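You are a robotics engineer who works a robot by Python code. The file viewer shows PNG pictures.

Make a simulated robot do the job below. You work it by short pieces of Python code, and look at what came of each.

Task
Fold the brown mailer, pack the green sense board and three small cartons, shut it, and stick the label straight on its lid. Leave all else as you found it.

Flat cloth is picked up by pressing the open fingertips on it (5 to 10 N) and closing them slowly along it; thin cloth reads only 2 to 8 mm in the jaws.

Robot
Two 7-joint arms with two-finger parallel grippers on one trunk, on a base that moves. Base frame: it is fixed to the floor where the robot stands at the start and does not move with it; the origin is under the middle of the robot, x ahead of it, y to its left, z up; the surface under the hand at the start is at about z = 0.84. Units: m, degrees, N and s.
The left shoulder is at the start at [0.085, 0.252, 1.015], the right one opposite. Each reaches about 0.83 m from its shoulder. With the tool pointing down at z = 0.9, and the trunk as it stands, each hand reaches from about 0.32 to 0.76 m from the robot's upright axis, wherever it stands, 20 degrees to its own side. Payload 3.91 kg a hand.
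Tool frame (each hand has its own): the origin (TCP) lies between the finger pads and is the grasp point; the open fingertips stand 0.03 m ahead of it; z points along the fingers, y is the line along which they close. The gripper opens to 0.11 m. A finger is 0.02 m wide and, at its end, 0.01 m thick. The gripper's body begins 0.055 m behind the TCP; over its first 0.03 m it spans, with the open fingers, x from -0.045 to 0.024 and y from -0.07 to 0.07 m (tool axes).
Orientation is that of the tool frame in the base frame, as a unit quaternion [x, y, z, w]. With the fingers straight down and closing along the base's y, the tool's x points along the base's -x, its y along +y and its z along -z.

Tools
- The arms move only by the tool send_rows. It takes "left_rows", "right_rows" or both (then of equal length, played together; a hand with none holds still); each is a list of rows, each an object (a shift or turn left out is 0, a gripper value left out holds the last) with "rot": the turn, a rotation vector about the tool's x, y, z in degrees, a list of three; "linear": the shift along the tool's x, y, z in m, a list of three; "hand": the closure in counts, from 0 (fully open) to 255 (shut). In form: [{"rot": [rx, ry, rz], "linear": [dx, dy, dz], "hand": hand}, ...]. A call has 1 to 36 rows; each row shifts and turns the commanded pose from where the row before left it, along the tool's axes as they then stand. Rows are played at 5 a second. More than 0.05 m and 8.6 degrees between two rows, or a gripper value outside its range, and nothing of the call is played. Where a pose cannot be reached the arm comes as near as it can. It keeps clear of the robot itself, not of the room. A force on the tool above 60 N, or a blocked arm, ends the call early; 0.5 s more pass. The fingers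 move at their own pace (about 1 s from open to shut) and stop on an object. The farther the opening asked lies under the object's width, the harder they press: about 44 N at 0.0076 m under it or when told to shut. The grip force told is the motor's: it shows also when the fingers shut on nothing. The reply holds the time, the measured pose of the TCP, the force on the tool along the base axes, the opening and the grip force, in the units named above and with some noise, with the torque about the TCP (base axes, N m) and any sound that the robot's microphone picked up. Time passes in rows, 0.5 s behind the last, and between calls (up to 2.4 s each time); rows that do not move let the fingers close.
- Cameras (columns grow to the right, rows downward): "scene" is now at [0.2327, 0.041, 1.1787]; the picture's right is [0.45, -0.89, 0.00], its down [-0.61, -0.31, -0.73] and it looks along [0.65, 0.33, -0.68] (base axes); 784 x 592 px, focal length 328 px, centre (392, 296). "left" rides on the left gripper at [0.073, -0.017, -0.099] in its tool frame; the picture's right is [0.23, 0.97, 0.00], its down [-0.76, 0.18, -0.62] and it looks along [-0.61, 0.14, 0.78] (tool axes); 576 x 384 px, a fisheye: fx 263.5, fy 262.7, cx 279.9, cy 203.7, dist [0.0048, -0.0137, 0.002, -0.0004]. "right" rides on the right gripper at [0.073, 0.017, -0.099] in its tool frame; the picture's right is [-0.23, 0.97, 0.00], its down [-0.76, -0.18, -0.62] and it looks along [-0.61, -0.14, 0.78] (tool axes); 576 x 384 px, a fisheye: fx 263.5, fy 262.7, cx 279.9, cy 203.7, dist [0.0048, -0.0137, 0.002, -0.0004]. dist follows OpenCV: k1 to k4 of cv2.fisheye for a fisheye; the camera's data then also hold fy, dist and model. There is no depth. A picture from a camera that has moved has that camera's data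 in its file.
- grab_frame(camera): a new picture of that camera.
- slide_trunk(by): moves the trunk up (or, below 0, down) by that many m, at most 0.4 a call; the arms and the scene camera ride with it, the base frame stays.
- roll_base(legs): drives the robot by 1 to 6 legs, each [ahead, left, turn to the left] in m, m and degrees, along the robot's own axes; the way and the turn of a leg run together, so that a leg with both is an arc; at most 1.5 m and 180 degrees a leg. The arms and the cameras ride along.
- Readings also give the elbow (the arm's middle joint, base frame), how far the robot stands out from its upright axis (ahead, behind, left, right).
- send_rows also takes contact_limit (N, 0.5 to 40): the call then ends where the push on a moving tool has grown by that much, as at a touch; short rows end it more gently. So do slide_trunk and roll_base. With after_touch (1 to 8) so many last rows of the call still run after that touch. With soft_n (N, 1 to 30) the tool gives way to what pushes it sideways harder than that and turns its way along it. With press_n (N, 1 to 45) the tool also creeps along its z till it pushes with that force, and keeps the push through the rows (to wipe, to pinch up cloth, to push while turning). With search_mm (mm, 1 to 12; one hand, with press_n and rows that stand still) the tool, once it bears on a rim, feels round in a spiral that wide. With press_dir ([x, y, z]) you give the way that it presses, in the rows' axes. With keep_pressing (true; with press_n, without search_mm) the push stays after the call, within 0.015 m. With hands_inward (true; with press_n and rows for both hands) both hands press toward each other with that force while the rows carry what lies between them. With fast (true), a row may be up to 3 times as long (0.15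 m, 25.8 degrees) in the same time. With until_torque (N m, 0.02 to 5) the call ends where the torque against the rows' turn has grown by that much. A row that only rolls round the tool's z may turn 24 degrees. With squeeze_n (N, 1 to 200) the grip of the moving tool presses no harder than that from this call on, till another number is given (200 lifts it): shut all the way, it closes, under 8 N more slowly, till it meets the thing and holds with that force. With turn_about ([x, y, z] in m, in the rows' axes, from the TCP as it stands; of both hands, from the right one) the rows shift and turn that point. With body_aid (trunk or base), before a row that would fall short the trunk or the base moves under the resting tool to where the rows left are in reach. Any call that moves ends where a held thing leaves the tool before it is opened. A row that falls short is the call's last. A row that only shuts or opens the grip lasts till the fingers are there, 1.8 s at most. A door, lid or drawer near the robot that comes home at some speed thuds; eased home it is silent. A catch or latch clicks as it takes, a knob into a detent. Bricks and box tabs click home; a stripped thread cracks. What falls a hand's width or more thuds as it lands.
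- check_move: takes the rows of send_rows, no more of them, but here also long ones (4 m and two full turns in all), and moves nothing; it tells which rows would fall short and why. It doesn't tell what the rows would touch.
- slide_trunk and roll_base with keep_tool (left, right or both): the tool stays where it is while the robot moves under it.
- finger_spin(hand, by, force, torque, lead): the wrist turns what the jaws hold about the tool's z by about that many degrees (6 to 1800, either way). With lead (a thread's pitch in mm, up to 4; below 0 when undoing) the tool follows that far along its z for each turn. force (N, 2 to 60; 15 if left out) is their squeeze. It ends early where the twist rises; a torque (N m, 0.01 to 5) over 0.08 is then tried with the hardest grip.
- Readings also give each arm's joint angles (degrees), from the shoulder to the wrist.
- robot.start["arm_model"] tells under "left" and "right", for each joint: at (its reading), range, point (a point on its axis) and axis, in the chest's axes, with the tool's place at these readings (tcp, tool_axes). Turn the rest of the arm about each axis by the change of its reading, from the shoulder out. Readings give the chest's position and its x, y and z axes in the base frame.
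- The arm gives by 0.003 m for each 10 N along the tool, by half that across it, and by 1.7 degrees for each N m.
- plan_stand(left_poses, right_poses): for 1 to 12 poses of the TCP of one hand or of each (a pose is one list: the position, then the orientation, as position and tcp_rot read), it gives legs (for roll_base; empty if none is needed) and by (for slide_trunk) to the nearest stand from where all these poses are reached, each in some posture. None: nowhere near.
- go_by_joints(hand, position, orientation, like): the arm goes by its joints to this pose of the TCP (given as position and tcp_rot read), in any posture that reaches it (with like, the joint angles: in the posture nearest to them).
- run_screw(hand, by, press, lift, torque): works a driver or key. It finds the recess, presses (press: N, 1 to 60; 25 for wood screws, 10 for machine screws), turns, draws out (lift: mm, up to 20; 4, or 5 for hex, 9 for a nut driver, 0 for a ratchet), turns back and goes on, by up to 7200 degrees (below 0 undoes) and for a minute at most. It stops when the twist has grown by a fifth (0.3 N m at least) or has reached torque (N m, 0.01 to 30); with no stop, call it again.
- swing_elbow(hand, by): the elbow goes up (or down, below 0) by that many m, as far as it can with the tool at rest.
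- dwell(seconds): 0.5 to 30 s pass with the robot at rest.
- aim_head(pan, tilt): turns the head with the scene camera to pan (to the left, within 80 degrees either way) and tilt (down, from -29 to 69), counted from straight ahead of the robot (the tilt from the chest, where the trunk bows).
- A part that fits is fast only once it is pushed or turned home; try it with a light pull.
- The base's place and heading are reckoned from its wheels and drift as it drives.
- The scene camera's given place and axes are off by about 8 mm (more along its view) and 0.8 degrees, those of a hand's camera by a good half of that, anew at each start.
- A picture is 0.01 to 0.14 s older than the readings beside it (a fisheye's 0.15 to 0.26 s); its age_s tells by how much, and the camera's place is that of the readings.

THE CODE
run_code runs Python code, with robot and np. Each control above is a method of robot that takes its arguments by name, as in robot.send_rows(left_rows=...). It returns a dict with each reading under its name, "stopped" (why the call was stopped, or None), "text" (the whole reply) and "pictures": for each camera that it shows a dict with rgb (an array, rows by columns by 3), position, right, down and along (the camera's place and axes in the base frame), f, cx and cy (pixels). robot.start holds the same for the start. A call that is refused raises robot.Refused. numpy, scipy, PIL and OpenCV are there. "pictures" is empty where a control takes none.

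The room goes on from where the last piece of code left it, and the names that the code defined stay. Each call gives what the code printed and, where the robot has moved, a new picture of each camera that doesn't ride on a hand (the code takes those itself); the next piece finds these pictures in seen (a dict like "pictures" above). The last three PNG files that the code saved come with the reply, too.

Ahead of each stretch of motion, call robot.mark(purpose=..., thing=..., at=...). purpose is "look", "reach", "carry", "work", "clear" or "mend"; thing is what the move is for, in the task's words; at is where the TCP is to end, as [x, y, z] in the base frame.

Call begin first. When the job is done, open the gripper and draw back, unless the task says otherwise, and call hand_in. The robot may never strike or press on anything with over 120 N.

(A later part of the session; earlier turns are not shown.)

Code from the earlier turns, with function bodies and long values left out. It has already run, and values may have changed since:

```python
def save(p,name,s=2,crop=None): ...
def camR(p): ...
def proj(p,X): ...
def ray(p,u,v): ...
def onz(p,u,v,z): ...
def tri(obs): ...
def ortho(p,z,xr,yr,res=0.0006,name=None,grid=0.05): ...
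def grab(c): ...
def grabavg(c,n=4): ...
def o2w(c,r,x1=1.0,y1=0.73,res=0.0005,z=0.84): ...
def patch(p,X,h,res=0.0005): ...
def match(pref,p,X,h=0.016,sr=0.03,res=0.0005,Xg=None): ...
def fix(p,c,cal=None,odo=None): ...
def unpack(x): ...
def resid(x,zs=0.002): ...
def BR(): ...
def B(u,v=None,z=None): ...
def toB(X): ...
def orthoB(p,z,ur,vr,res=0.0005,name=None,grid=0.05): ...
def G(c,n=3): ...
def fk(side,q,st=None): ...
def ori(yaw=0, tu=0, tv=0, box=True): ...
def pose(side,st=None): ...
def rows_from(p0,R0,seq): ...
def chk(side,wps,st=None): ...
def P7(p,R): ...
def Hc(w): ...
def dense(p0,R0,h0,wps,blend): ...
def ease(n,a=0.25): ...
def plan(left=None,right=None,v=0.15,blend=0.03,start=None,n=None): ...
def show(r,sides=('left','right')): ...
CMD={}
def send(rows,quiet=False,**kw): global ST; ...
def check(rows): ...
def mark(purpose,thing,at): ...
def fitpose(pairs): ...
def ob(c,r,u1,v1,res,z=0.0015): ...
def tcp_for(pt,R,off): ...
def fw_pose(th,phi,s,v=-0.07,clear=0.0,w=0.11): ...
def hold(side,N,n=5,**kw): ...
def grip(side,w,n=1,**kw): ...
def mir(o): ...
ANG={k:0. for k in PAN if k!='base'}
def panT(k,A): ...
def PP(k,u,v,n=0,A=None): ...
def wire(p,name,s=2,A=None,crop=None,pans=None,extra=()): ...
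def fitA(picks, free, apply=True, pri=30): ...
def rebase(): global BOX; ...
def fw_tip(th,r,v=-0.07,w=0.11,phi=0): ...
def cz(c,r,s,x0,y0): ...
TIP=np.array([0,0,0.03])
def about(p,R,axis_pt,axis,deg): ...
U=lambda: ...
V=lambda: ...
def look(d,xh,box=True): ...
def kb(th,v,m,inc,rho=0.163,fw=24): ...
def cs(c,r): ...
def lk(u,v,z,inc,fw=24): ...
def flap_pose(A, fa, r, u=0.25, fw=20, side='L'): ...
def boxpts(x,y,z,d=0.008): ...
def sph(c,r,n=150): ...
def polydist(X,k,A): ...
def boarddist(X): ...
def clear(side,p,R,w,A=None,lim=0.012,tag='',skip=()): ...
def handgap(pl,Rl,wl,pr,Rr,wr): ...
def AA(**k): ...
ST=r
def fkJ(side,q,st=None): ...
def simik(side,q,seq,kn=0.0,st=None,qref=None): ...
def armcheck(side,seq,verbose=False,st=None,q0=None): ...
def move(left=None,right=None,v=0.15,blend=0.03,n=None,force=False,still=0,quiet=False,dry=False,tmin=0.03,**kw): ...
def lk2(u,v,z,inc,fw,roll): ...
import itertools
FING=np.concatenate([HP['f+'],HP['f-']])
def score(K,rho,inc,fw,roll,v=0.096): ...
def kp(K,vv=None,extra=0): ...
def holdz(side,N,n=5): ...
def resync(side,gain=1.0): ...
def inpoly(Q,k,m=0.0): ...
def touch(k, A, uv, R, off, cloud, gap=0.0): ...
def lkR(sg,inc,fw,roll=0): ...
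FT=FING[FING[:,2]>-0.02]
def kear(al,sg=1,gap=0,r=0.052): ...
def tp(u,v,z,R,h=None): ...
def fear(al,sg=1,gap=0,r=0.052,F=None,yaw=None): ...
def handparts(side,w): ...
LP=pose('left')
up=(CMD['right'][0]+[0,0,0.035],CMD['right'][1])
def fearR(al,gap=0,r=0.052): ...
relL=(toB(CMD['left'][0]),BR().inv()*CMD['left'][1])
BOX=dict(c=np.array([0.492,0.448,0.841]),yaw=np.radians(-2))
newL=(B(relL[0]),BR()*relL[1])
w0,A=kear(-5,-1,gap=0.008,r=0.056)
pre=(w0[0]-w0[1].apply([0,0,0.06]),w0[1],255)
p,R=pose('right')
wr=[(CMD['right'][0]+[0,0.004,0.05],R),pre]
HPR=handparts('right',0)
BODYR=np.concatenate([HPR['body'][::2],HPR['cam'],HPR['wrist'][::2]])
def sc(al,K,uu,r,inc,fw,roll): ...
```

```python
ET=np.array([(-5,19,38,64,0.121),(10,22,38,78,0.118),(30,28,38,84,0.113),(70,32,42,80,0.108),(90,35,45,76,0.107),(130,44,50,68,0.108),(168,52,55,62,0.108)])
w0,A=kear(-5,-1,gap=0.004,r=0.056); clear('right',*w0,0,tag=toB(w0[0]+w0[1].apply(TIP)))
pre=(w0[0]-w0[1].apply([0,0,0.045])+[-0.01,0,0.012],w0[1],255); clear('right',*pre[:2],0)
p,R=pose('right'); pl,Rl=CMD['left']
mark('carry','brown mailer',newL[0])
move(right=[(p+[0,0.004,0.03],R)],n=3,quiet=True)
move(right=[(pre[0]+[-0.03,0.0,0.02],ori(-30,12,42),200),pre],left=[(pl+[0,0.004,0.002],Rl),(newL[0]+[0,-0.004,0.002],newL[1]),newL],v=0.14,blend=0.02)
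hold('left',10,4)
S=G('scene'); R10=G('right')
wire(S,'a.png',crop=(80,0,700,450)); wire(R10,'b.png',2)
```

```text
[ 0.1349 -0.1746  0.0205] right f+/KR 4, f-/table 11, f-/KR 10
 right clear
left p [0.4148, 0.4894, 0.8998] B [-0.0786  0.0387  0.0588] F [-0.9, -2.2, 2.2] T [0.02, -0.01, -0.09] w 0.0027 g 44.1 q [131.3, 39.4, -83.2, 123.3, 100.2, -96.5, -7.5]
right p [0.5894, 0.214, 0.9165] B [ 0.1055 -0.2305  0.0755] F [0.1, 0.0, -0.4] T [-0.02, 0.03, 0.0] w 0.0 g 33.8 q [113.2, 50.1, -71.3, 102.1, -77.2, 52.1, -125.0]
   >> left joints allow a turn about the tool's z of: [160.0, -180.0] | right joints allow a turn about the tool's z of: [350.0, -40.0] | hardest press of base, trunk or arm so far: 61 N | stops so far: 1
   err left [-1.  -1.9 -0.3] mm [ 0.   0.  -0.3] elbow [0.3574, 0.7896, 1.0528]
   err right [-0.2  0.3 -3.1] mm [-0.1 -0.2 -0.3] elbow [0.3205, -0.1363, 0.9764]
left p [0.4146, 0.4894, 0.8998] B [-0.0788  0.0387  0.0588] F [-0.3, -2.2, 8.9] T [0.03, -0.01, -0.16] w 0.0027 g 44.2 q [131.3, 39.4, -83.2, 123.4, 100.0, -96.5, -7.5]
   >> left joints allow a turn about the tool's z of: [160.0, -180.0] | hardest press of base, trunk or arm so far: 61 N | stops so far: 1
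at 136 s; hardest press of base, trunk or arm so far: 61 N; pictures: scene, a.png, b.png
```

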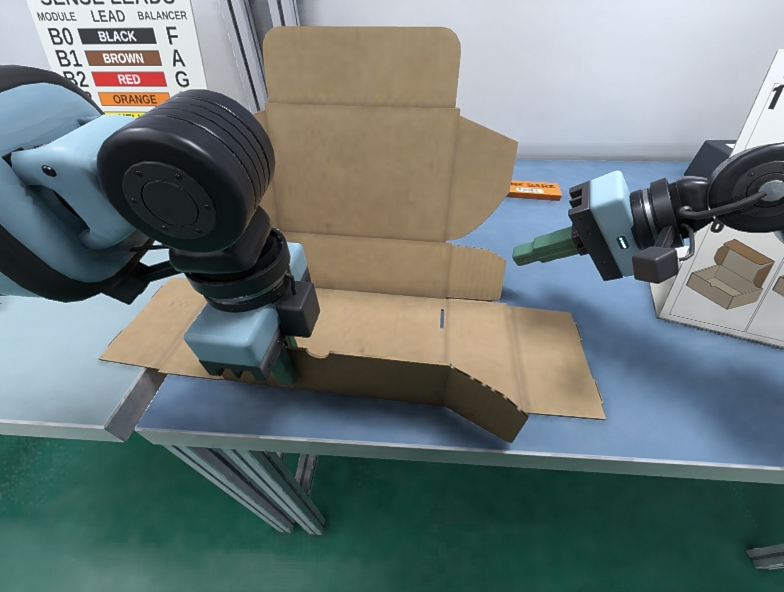

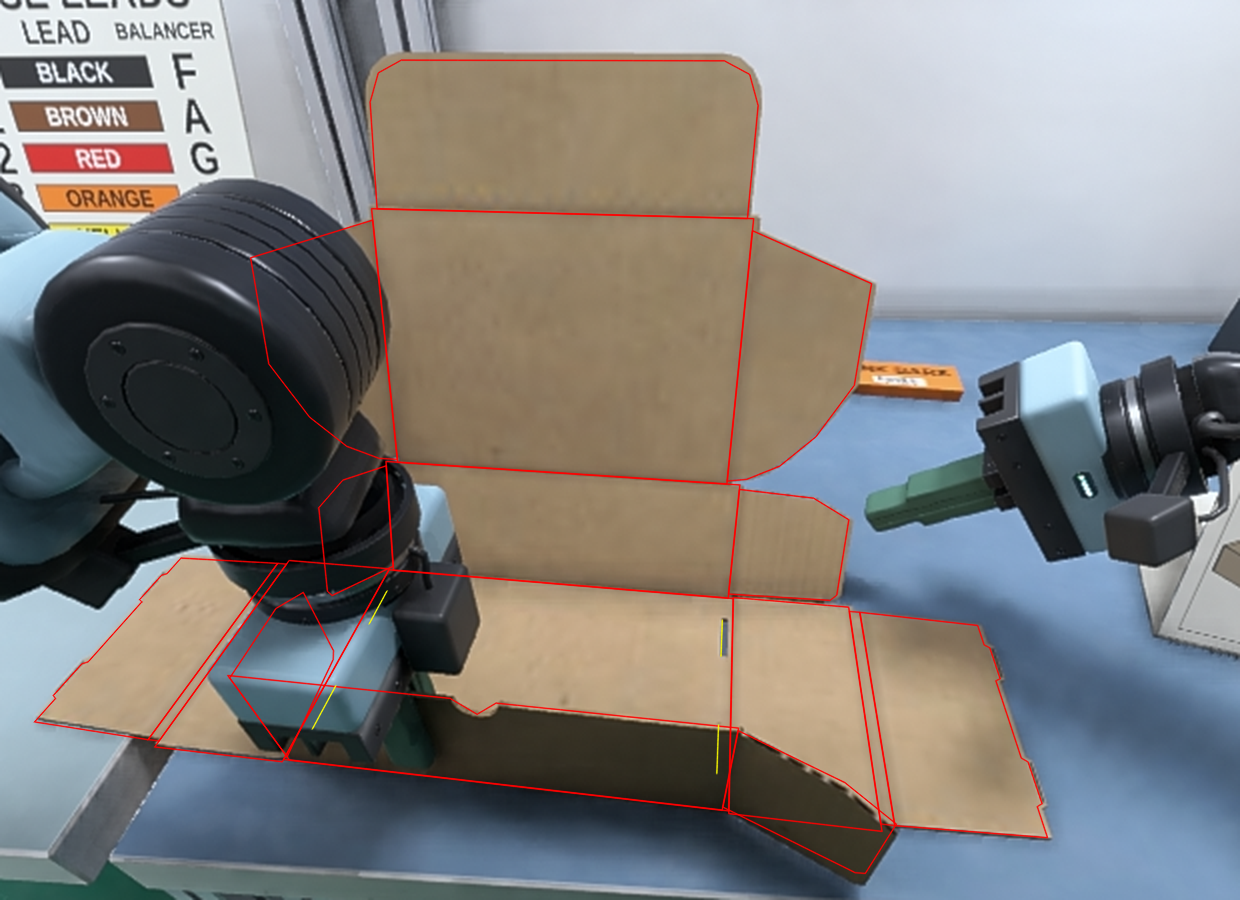

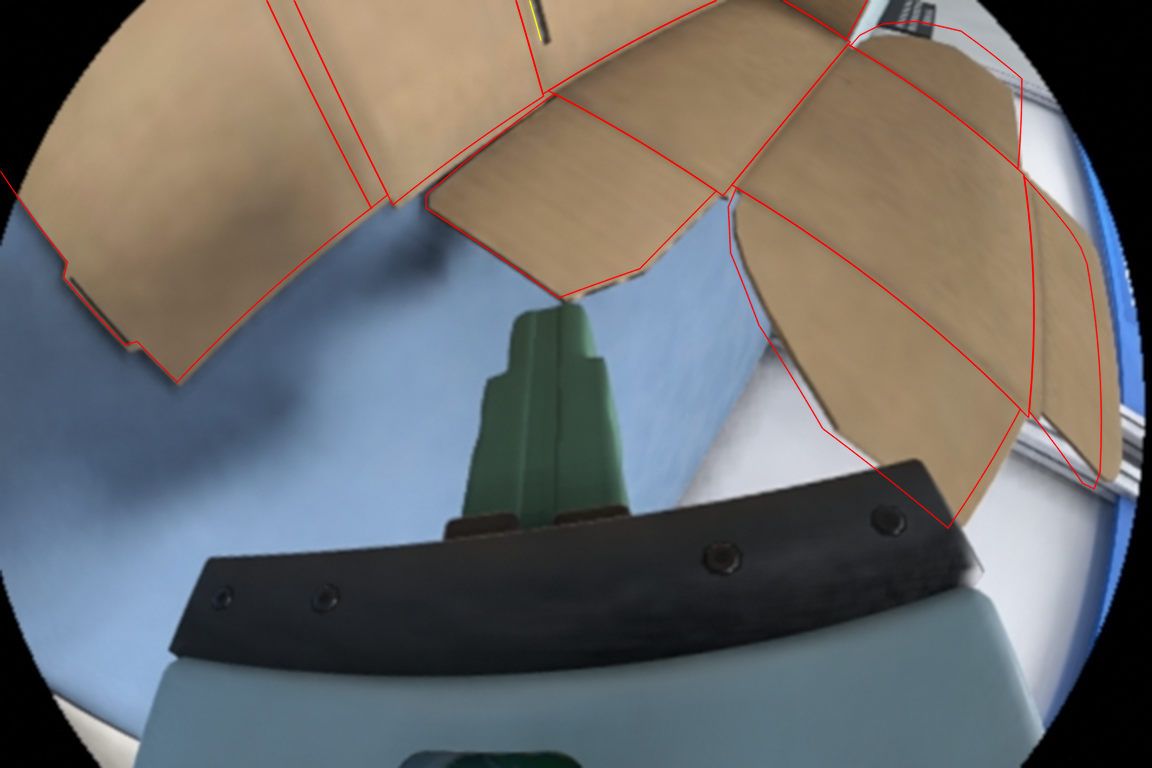

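```python
w1=(w0[0]-w0[1].apply([0,0,0.03])+BR().apply([0.004,0,0]),w0[1])
wr=[w1,w0]+[kear(a,-1,r=np.interp(a,[0,40],[0.056,0.052]))[0] for a in range(-4,169,10)]
mark('work','right back ear of the mailer',wr[-1][0])
move(right=wr,blend=0.008,v=0.1,still=2); show(ST,['left'])
ANG.update(K=62,KR=166)
R10=G('right'); wire(R10,'b.png',2)
```

```text
right p [0.5513, 0.3627, 0.9004] B [ 0.0622 -0.0832  0.0594] F [0.0, -0.3, 0.1] T [0.03, 0.0, -0.02] w 0.0 g 33.9 q [126.3, 23.0, -84.9, 107.3, -114.1, 72.0, -84.3]
   >> right joints allow a turn about the tool's z of: [300.0, -90.0] | hardest press of base, trunk or arm so far: 61 N | stops so far: 1
   err right [ 0.3  0.8 -0.7] mm [-0.1  0.   0. ] elbow [0.4047, -0.0033, 1.0253]
left p [0.4146, 0.4897, 0.8998] B [-0.0788  0.039   0.0588] F [-0.5, -0.6, 9.4] T [0.03, -0.06, 0.01] w 0.0027 g 44.3 q [131.2, 39.4, -83.1, 123.4, 100.0, -96.5, -7.2]
   >> right joints allow a turn about the tool's z of: [300.0, -90.0] | hardest press of base, trunk or arm so far: 61 N | stops so far: 1
at 141 s; hardest press of base, trunk or arm so far: 61 N; pictures: scene, b.png
```

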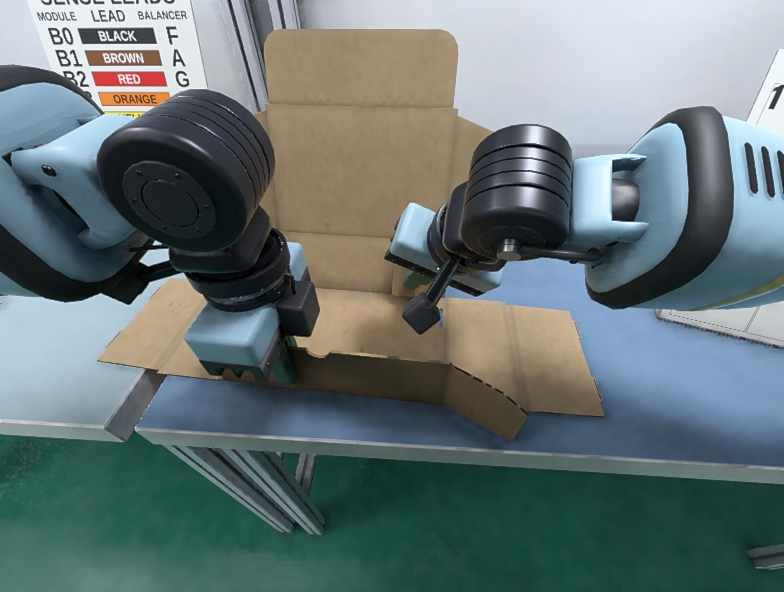

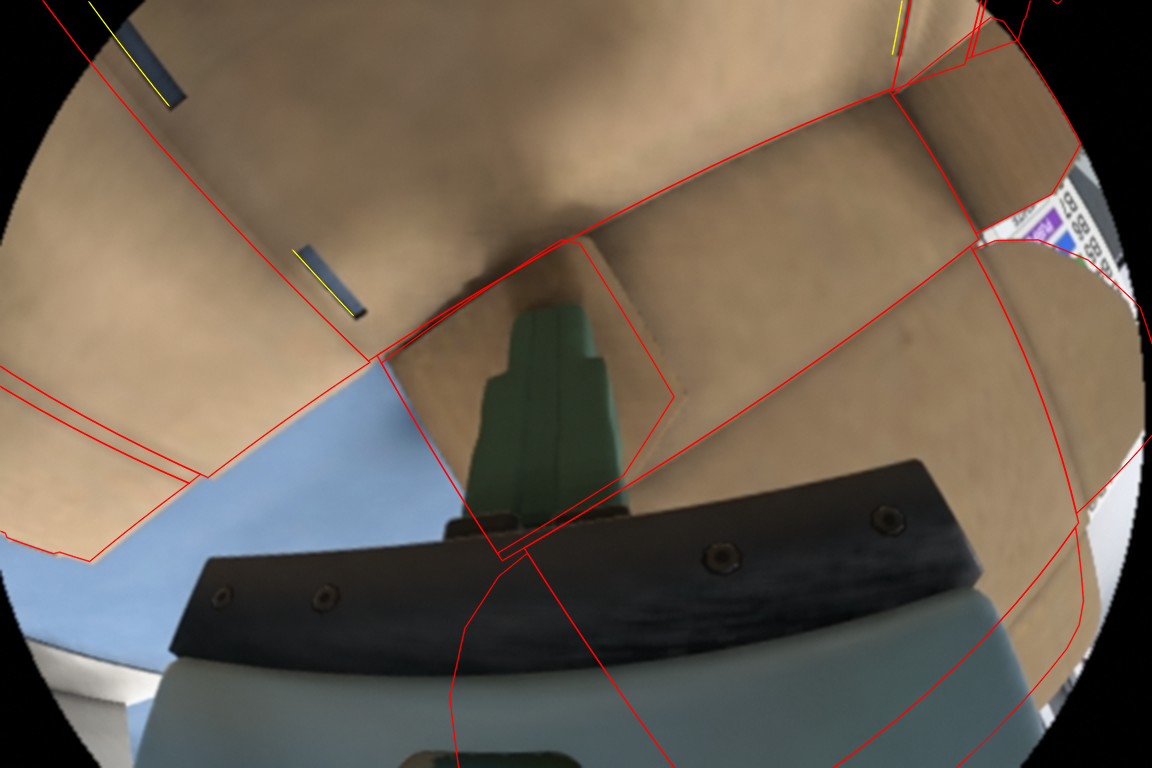

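```python
wr=[tp(0.04,-0.094,0.062,lkR(-1,57,46)),tp(0.018,-0.118,0.103,ori(0,12,18)),tp(0.036,-0.13,0.104,ori(0,10,10))]
mark('work','back wall of the brown mailer',wr[-1][0])
clear('right',*wr[-1][:2],0,AA(KR=84))
move(right=wr,v=0.12,blend=0.015,still=1)
ANG.update(KR=84)
S=G('scene'); R10=G('right'); L10=G('left')
wire(S,'a.png',crop=(80,0,700,450)); wire(R10,'b.png',2); wire(L10,'c.png',2)
```

```text
right clear
right p [0.5175, 0.3142, 0.9738] B [ 0.0302 -0.1328  0.1328] F [0.6, 0.5, 0.2] T [0.01, -0.05, 0.04] w 0.0 g 33.8 q [135.7, 22.8, -79.1, 98.7, -85.3, 91.8, -100.4]
   >> right joints allow a turn about the tool's z of: [270.0, -70.0] | hardest press of base, trunk or arm so far: 61 N | stops so far: 1
   err right [-0.7  2.4 -0.3] mm [-0.3  0.4 -0.2] elbow [0.395, -0.0013, 1.0794]
at 143 s; hardest press of base, trunk or arm so far: 61 N; pictures: scene, a.png, b.png, c.png
```

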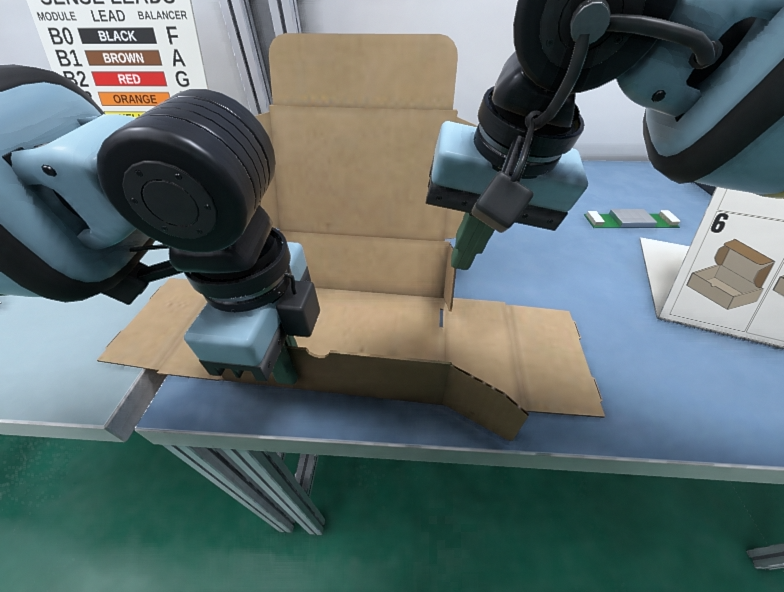

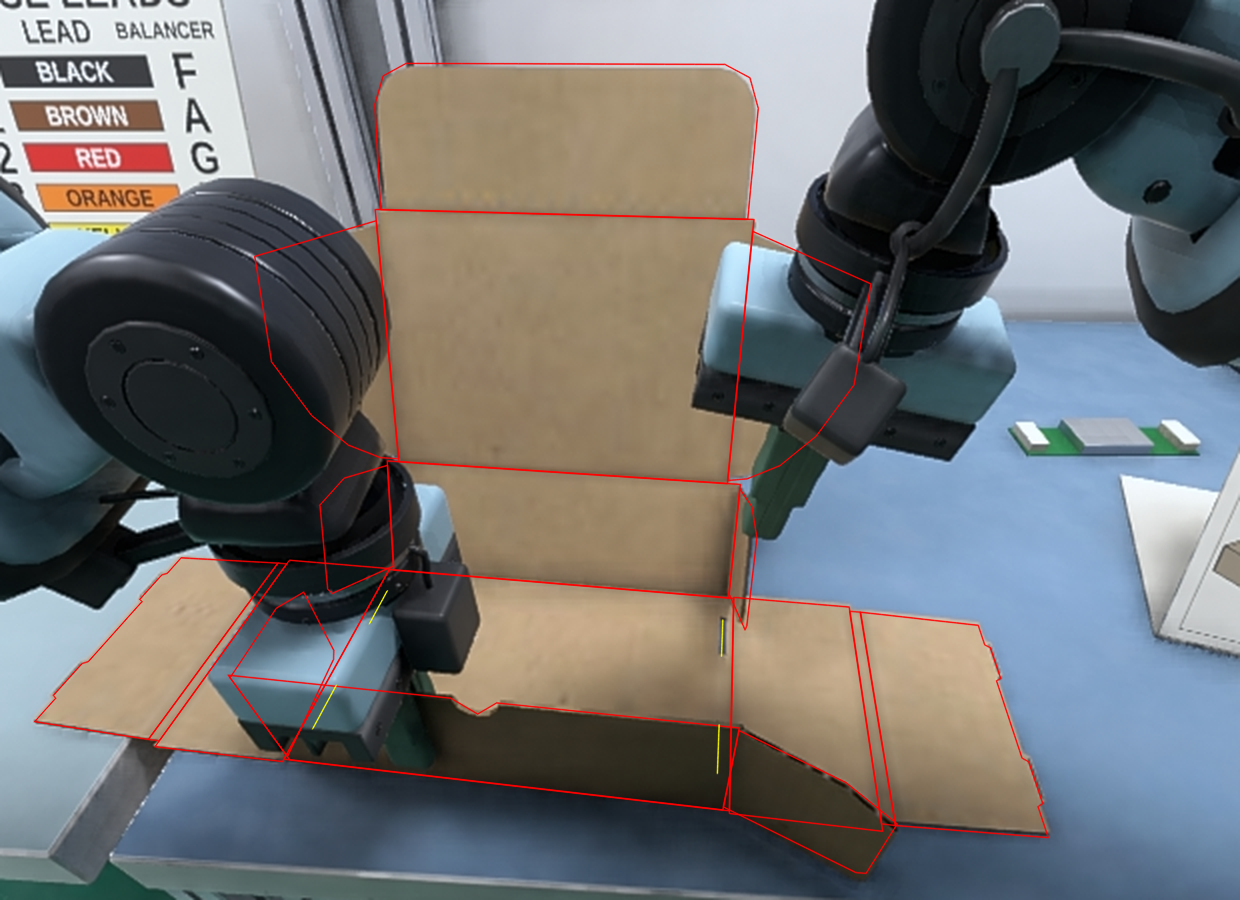

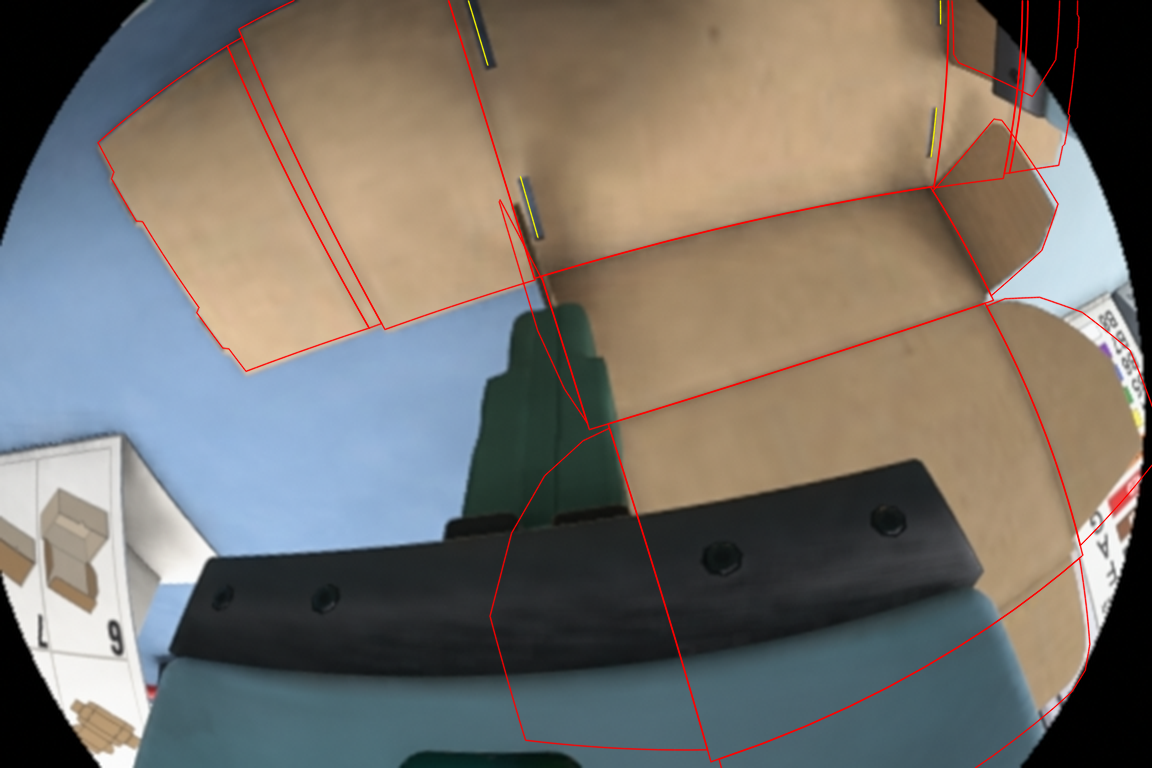

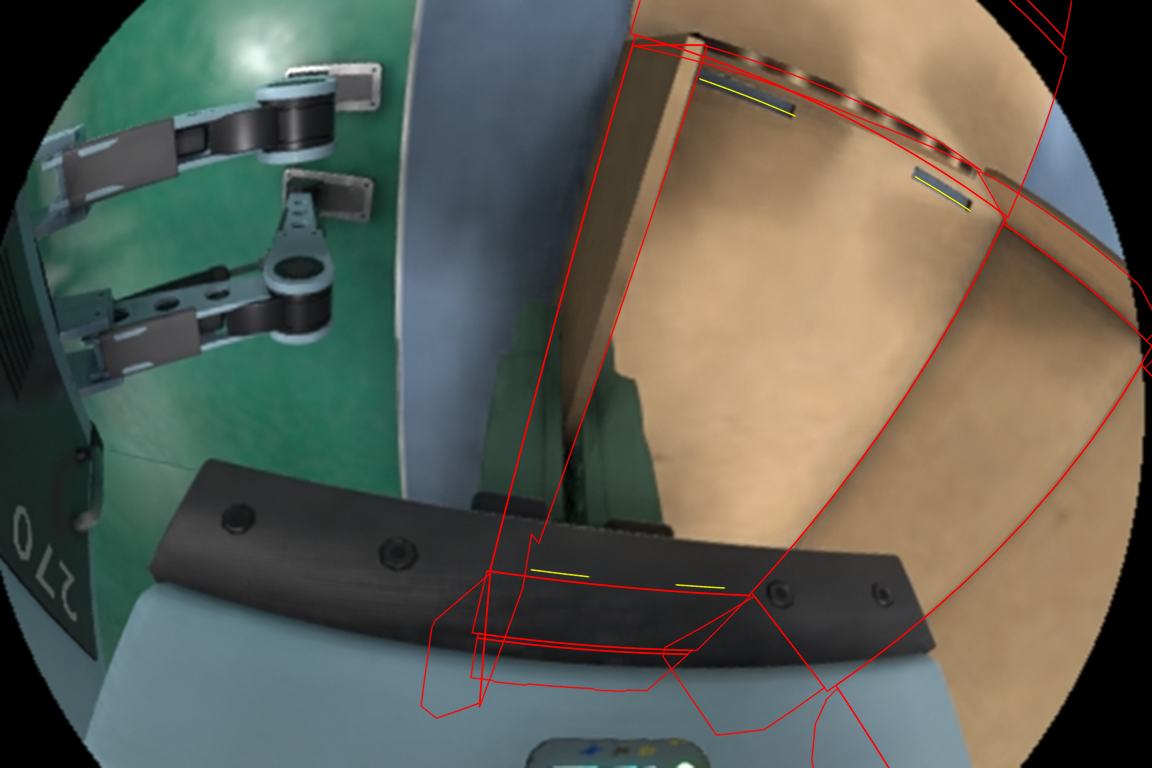

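```python
ANG.update(KR=87,K=61.5)
Re=ori(0,10,3)
def eartop(K,dz=0):
    X=PP('KR',0.1415,-0.193,A=AA(K=K)); return (tcp_for(X+[0,0,0.001+dz],Re,TIP),Re)
clear('right',*eartop(87),0,AA(K=87),lim=0.02)
wr=[eartop(61.5,0.004)]+[eartop(K) for K in np.arange(62,89,3.25)]
mark('work','back wall of the brown mailer',wr[-1][0])
move(right=wr,v=0.05,blend=0.003,still=2)
R10=G('right'); wire(R10,'b.png',2,A=AA(K=88))
w0,_=fearR(-22,gap=0.010); pre=(w0[0]+BR().apply([-0.003,-0.022,0.075]),w0[1])
wr=[eartop(78,0.008),tp(-0.01,-0.15,0.11,ori(0,8,12)),pre]
mark('reach','right front ear of the mailer',w0[0])
move(right=wr,v=0.13,blend=0.015)
ANG.update(K=75)
S=G('scene'); wire(S,'a.png',crop=(80,0,700,450)); R11=G('right'); wire(R11,'c.png',2)
```

```text
right f+/KR 1, f-/KR 1
right p [0.4928, 0.32, 0.9398] B [ 0.0053 -0.1279  0.0988] F [-5.7, -0.2, 7.7] T [-0.01, 0.08, 0.01] w 0.0 g 34.0 q [135.1, 20.3, -82.8, 103.7, -88.0, 94.2, -94.1]
   >> right joints allow a turn about the tool's z of: [270.0, -70.0] | hardest press of base, trunk or arm so far: 61 N | stops so far: 1
   err right [ 0.2 -0.6  2.4] mm [ 0.3 -0.4  0.1] elbow [0.4022, 0.0091, 1.0743]
right p [0.3567, 0.2605, 0.9765] B [-0.1287 -0.1921  0.1355] F [-0.3, -0.9, 1.2] T [-0.01, -0.02, 0.05] w 0.0 g 33.8 q [133.5, 41.3, -69.6, 135.4, -75.4, 84.6, -80.2]
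   >> right joints allow a turn about the tool's z of: [260.0, -90.0] | hardest press of base, trunk or arm so far: 61 N | stops so far: 1
   err right [0.6 0.2 2. ] mm [-0.6 -0.  -0.1] elbow [0.3519, -0.0993, 1.0683]
at 148 s; hardest press of base, trunk or arm so far: 61 N; pictures: scene, b.png, a.png, c.png
```

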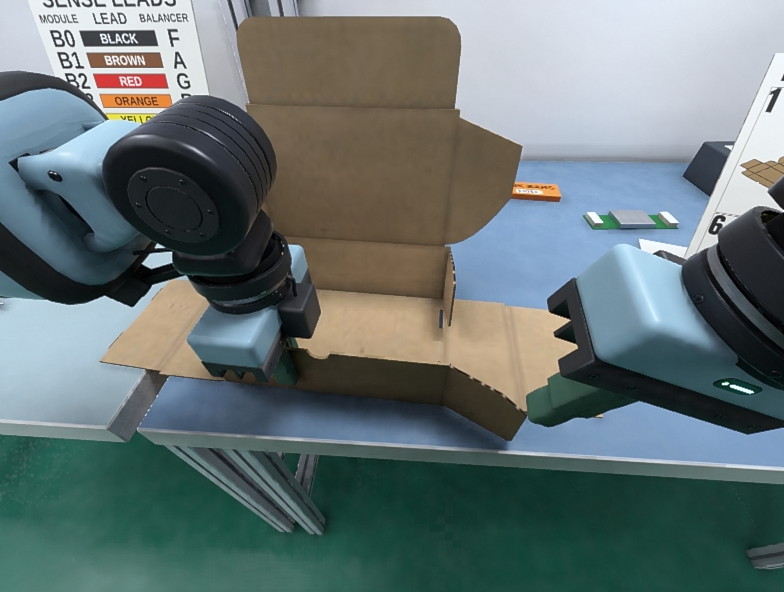

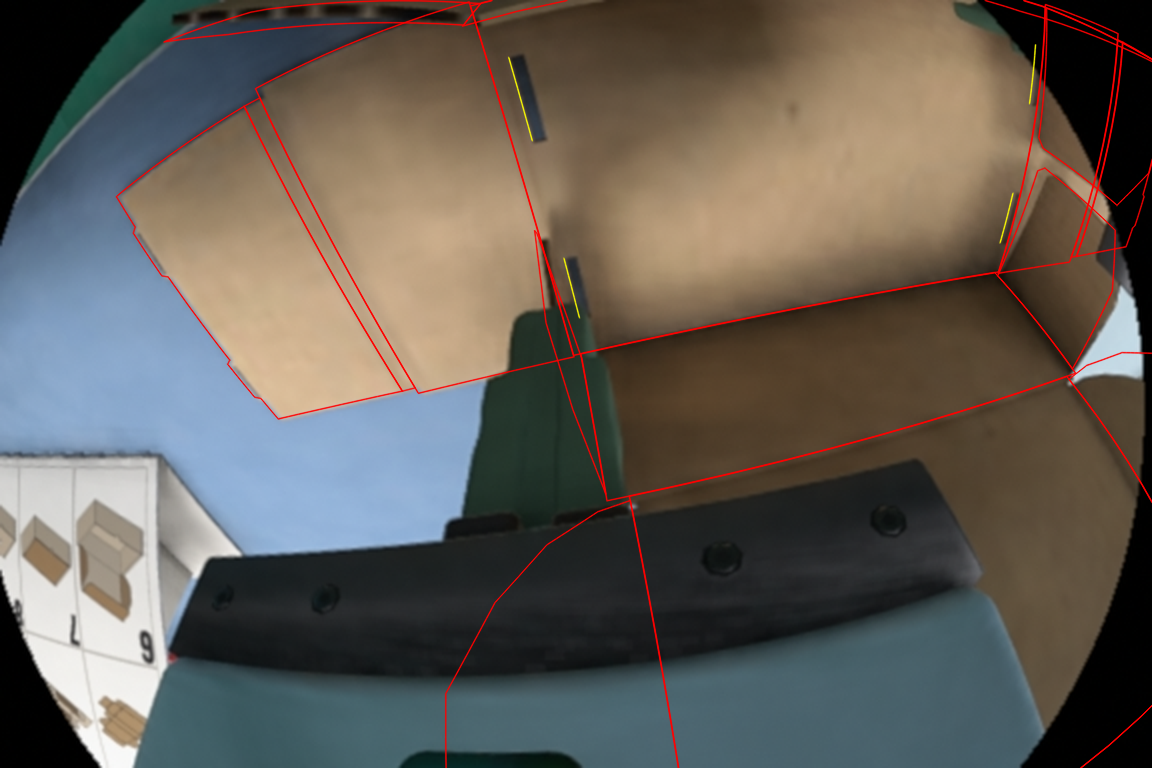

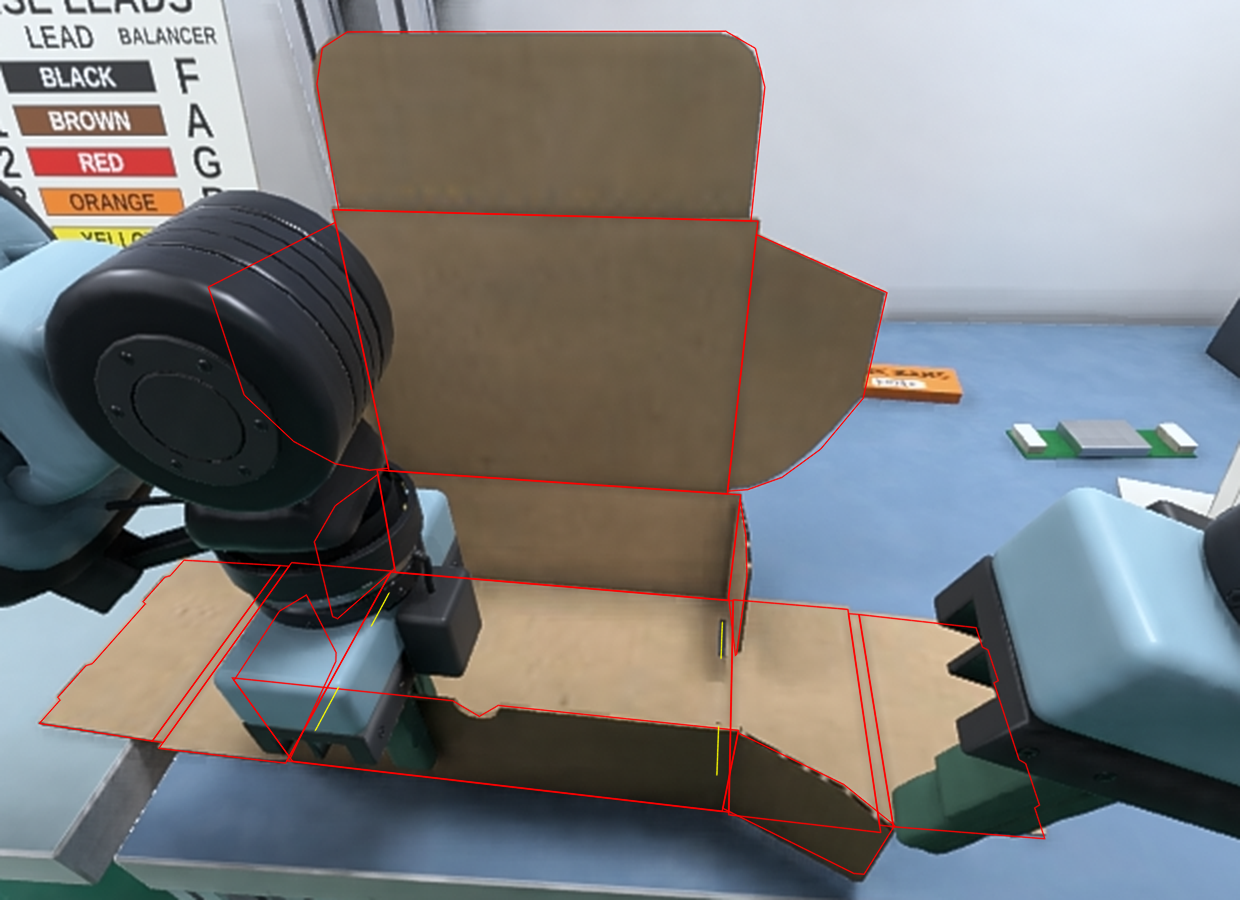

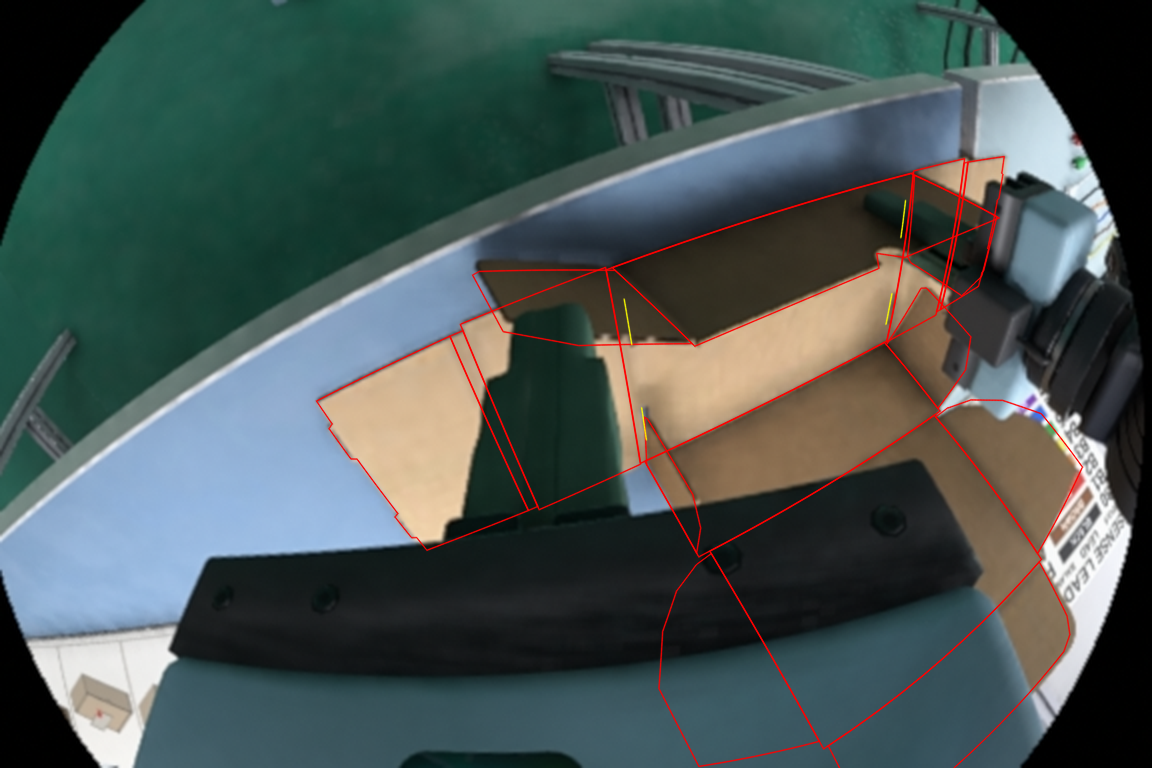

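```python
w0,_=fearR(-26,gap=0.009)
wr=[(w0[0]+BR().apply([-0.002,-0.012,0.04]),w0[1]),w0]+[fearR(a)[0] for a in range(-26,165,10)]
mark('work','right front ear of the mailer',wr[-1][0])
move(right=wr,blend=0.008,v=0.1,still=2); show(ST,['left'])
R10=G('right'); wire(R10,'b.png',2,A=AA(FR=164))
RS=ori(0,0,30)
wr=[tp(-0.038,-0.094,0.055,RS),tp(-0.03,-0.125,0.10,RS),tp(-0.02,-0.24,0.10,RS),tp(-0.015,-0.305,0.05,RS)]
move(right=wr,dry=True)
for w in wr: clear('right',*w[:2],0,AA(FR=86))
mark('reach','right side flap of the mailer',wr[-1][0])
move(right=wr,v=0.15,blend=0.025)
ANG.update(FR=85)
S=G('scene'); wire(S,'a.png',crop=(80,0,700,450)); R11=G('right'); wire(R11,'c.png',2)
```

```text
right p [0.4379, 0.3581, 0.8946] B [-0.0509 -0.0917  0.0536] F [1.1, -1.5, -0.1] T [0.01, -0.02, -0.01] w 0.0 g 34.1 q [120.0, 29.4, -76.8, 115.8, -86.3, 69.9, -92.1]
   >> right joints allow a turn about the tool's z of: [300.0, -80.0] | hardest press of base, trunk or arm so far: 61 N | stops so far: 1
   err right [-0.  -0.4 -2.4] mm [0.1 0.  0.1] elbow [0.3911, -0.0412, 0.9914]
left p [0.4146, 0.4897, 0.8998] B [-0.0788  0.039   0.0588] F [-0.8, -0.5, 9.3] T [0.0, -0.02, 0.01] w 0.0027 g 44.3 q [131.5, 39.4, -82.8, 123.4, 100.3, -96.8, -7.1]
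   >> right joints allow a turn about the tool's z of: [300.0, -80.0] | hardest press of base, trunk or arm so far: 61 N | stops so far: 1
  arm right table 0.099 board 0.132 q [ 117.   63.  -67.  117.  -70.   80. -124.] elbow [ 0.263 -0.187  0.999] maxerr 0.0000
  hand-board 0.082
12 rows; every row is in reach
 right f-/FR 1
 right clear
 right clear
 right clear
right p [0.4636, 0.1283, 0.9177] B [-0.0172 -0.3205  0.0767] F [-0.3, 0.3, -0.1] T [0.03, -0.02, 0.0] w 0.0 g 34.1 q [114.6, 63.1, -66.0, 117.0, -70.4, 80.2, -123.5]
   >> right joints allow a turn about the tool's z of: [300.0, -50.0] | hardest press of base, trunk or arm so far: 61 N | stops so far: 1
   err right [-2.2 -0.5  0.7] mm [ 0.3  0.2 -0.1] elbow [0.2619, -0.1877, 1.0]
at 155 s; hardest press of base, trunk or arm so far: 61 N; pictures: scene, b.png, a.png, c.png
```

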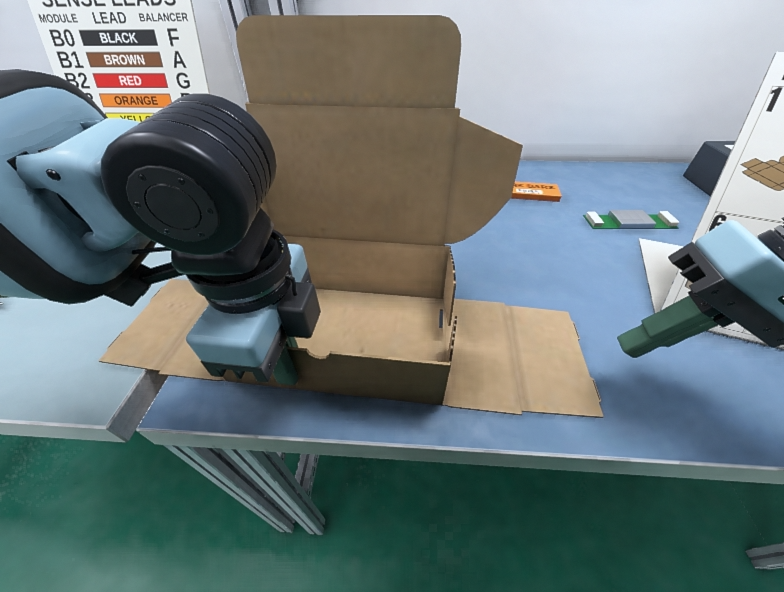

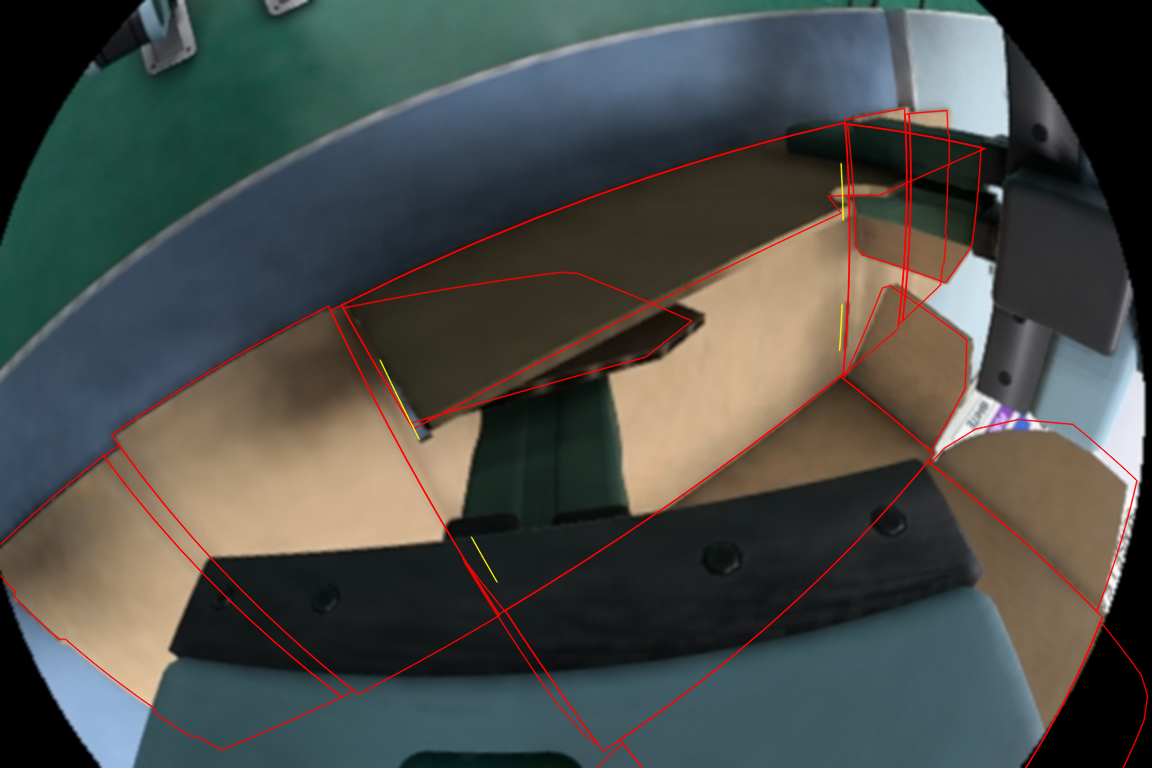

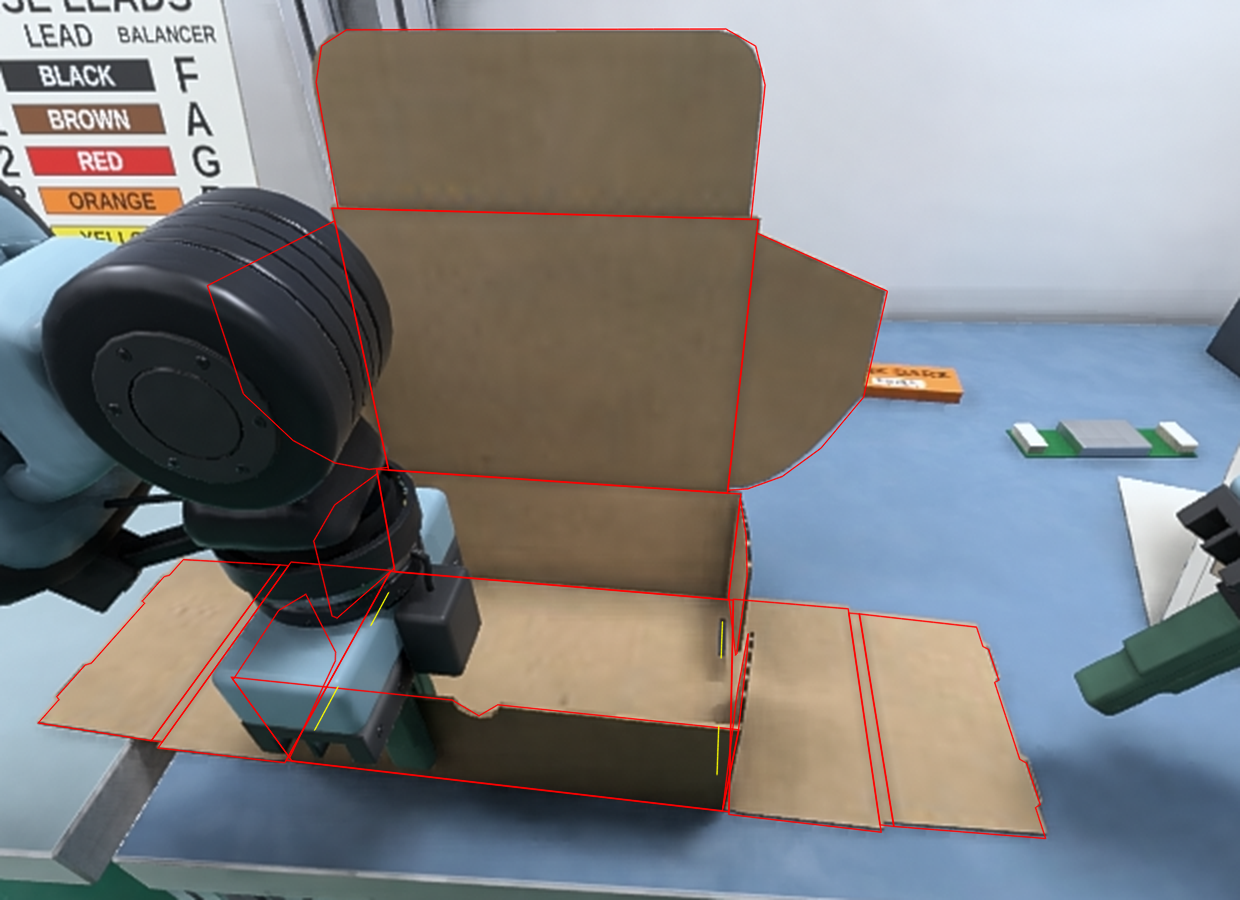

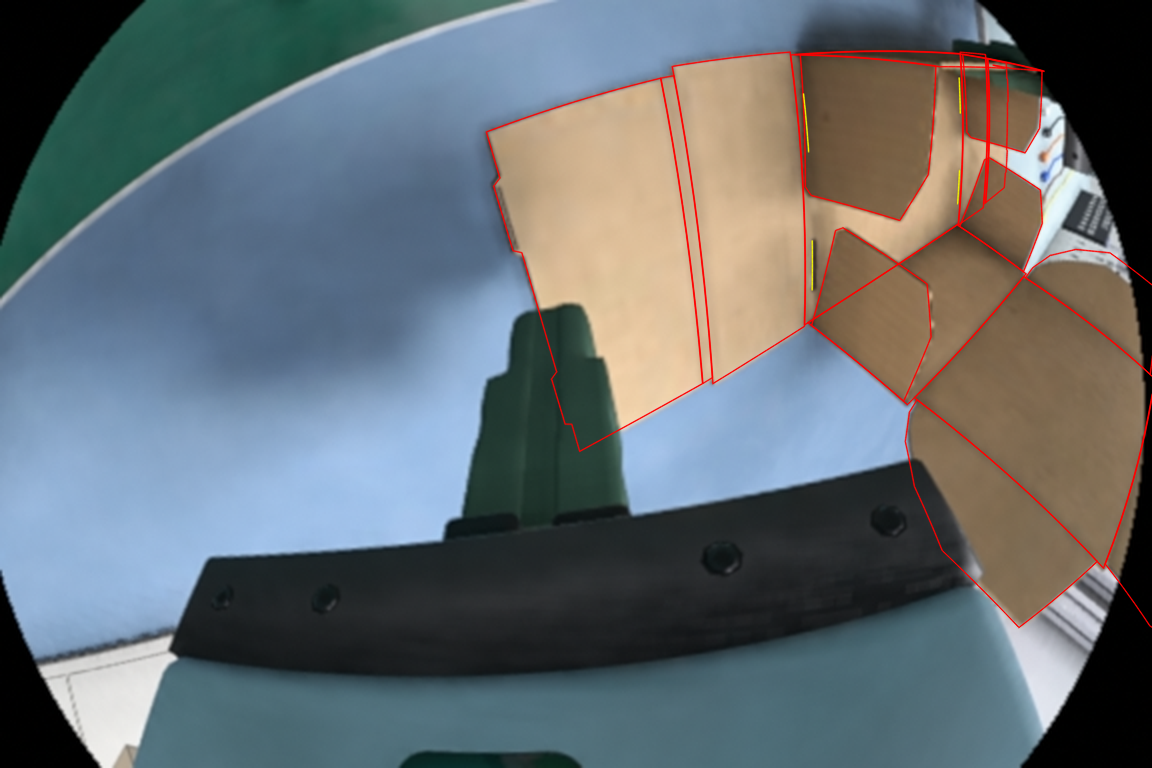

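```python
R45=ori(0,0,45)
PINL=(pose('left')[0],pose('left')[1]); resync('left'); 
w=about(*PINL,B(0,0.288,0),U(),-7.0)
pre=tp(0.0,-0.308,0.013,R45)
clear('right',*pre[:2],0)
mark('reach','right side flap of the mailer',pre[0])
move(left=[PINL,w],right=[pre],v=0.07,blend=0.003)
R10=G('right'); S=G('scene')
A=AA(rx=-7,dz=35); wire(R10,'b.png',2,A=A); wire(S,'a.png',crop=(80,0,700,450),A=A)
```

```text
right f-/table 6, body/BOARD 36
left p [0.4152, 0.5017, 0.9316] B [-0.0786  0.051   0.0906] F [0.6, -1.1, 0.1] T [0.14, -0.03, -0.08] w 0.0027 g 43.9 q [131.2, 44.6, -77.9, 123.7, 104.6, -94.5, -11.3]
right p [0.4809, 0.1205, 0.8746] B [ 0.0003 -0.3277  0.0336] F [-0.9, 0.1, 0.9] T [-0.02, 0.01, 0.01] w 0.0 g 33.8 q [104.2, 67.6, -66.5, 112.2, -62.2, 66.2, -140.5]
   >> left joints allow a turn about the tool's z of: [160.0, -190.0] | right joints allow a turn about the tool's z of: [320.0, -30.0] | hardest press of base, trunk or arm so far: 61 N | stops so far: 1
   err left [0.2 3.  2. ] mm [-0.1  0.  -0.3] elbow [0.3354, 0.8162, 1.0546]
   err right [ 0.3  1.5 -0.6] mm [-0.2  0.3  0. ] elbow [0.2355, -0.2005, 0.9759]
at 157 s; hardest press of base, trunk or arm so far: 61 N; pictures: scene, b.png, a.png
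```

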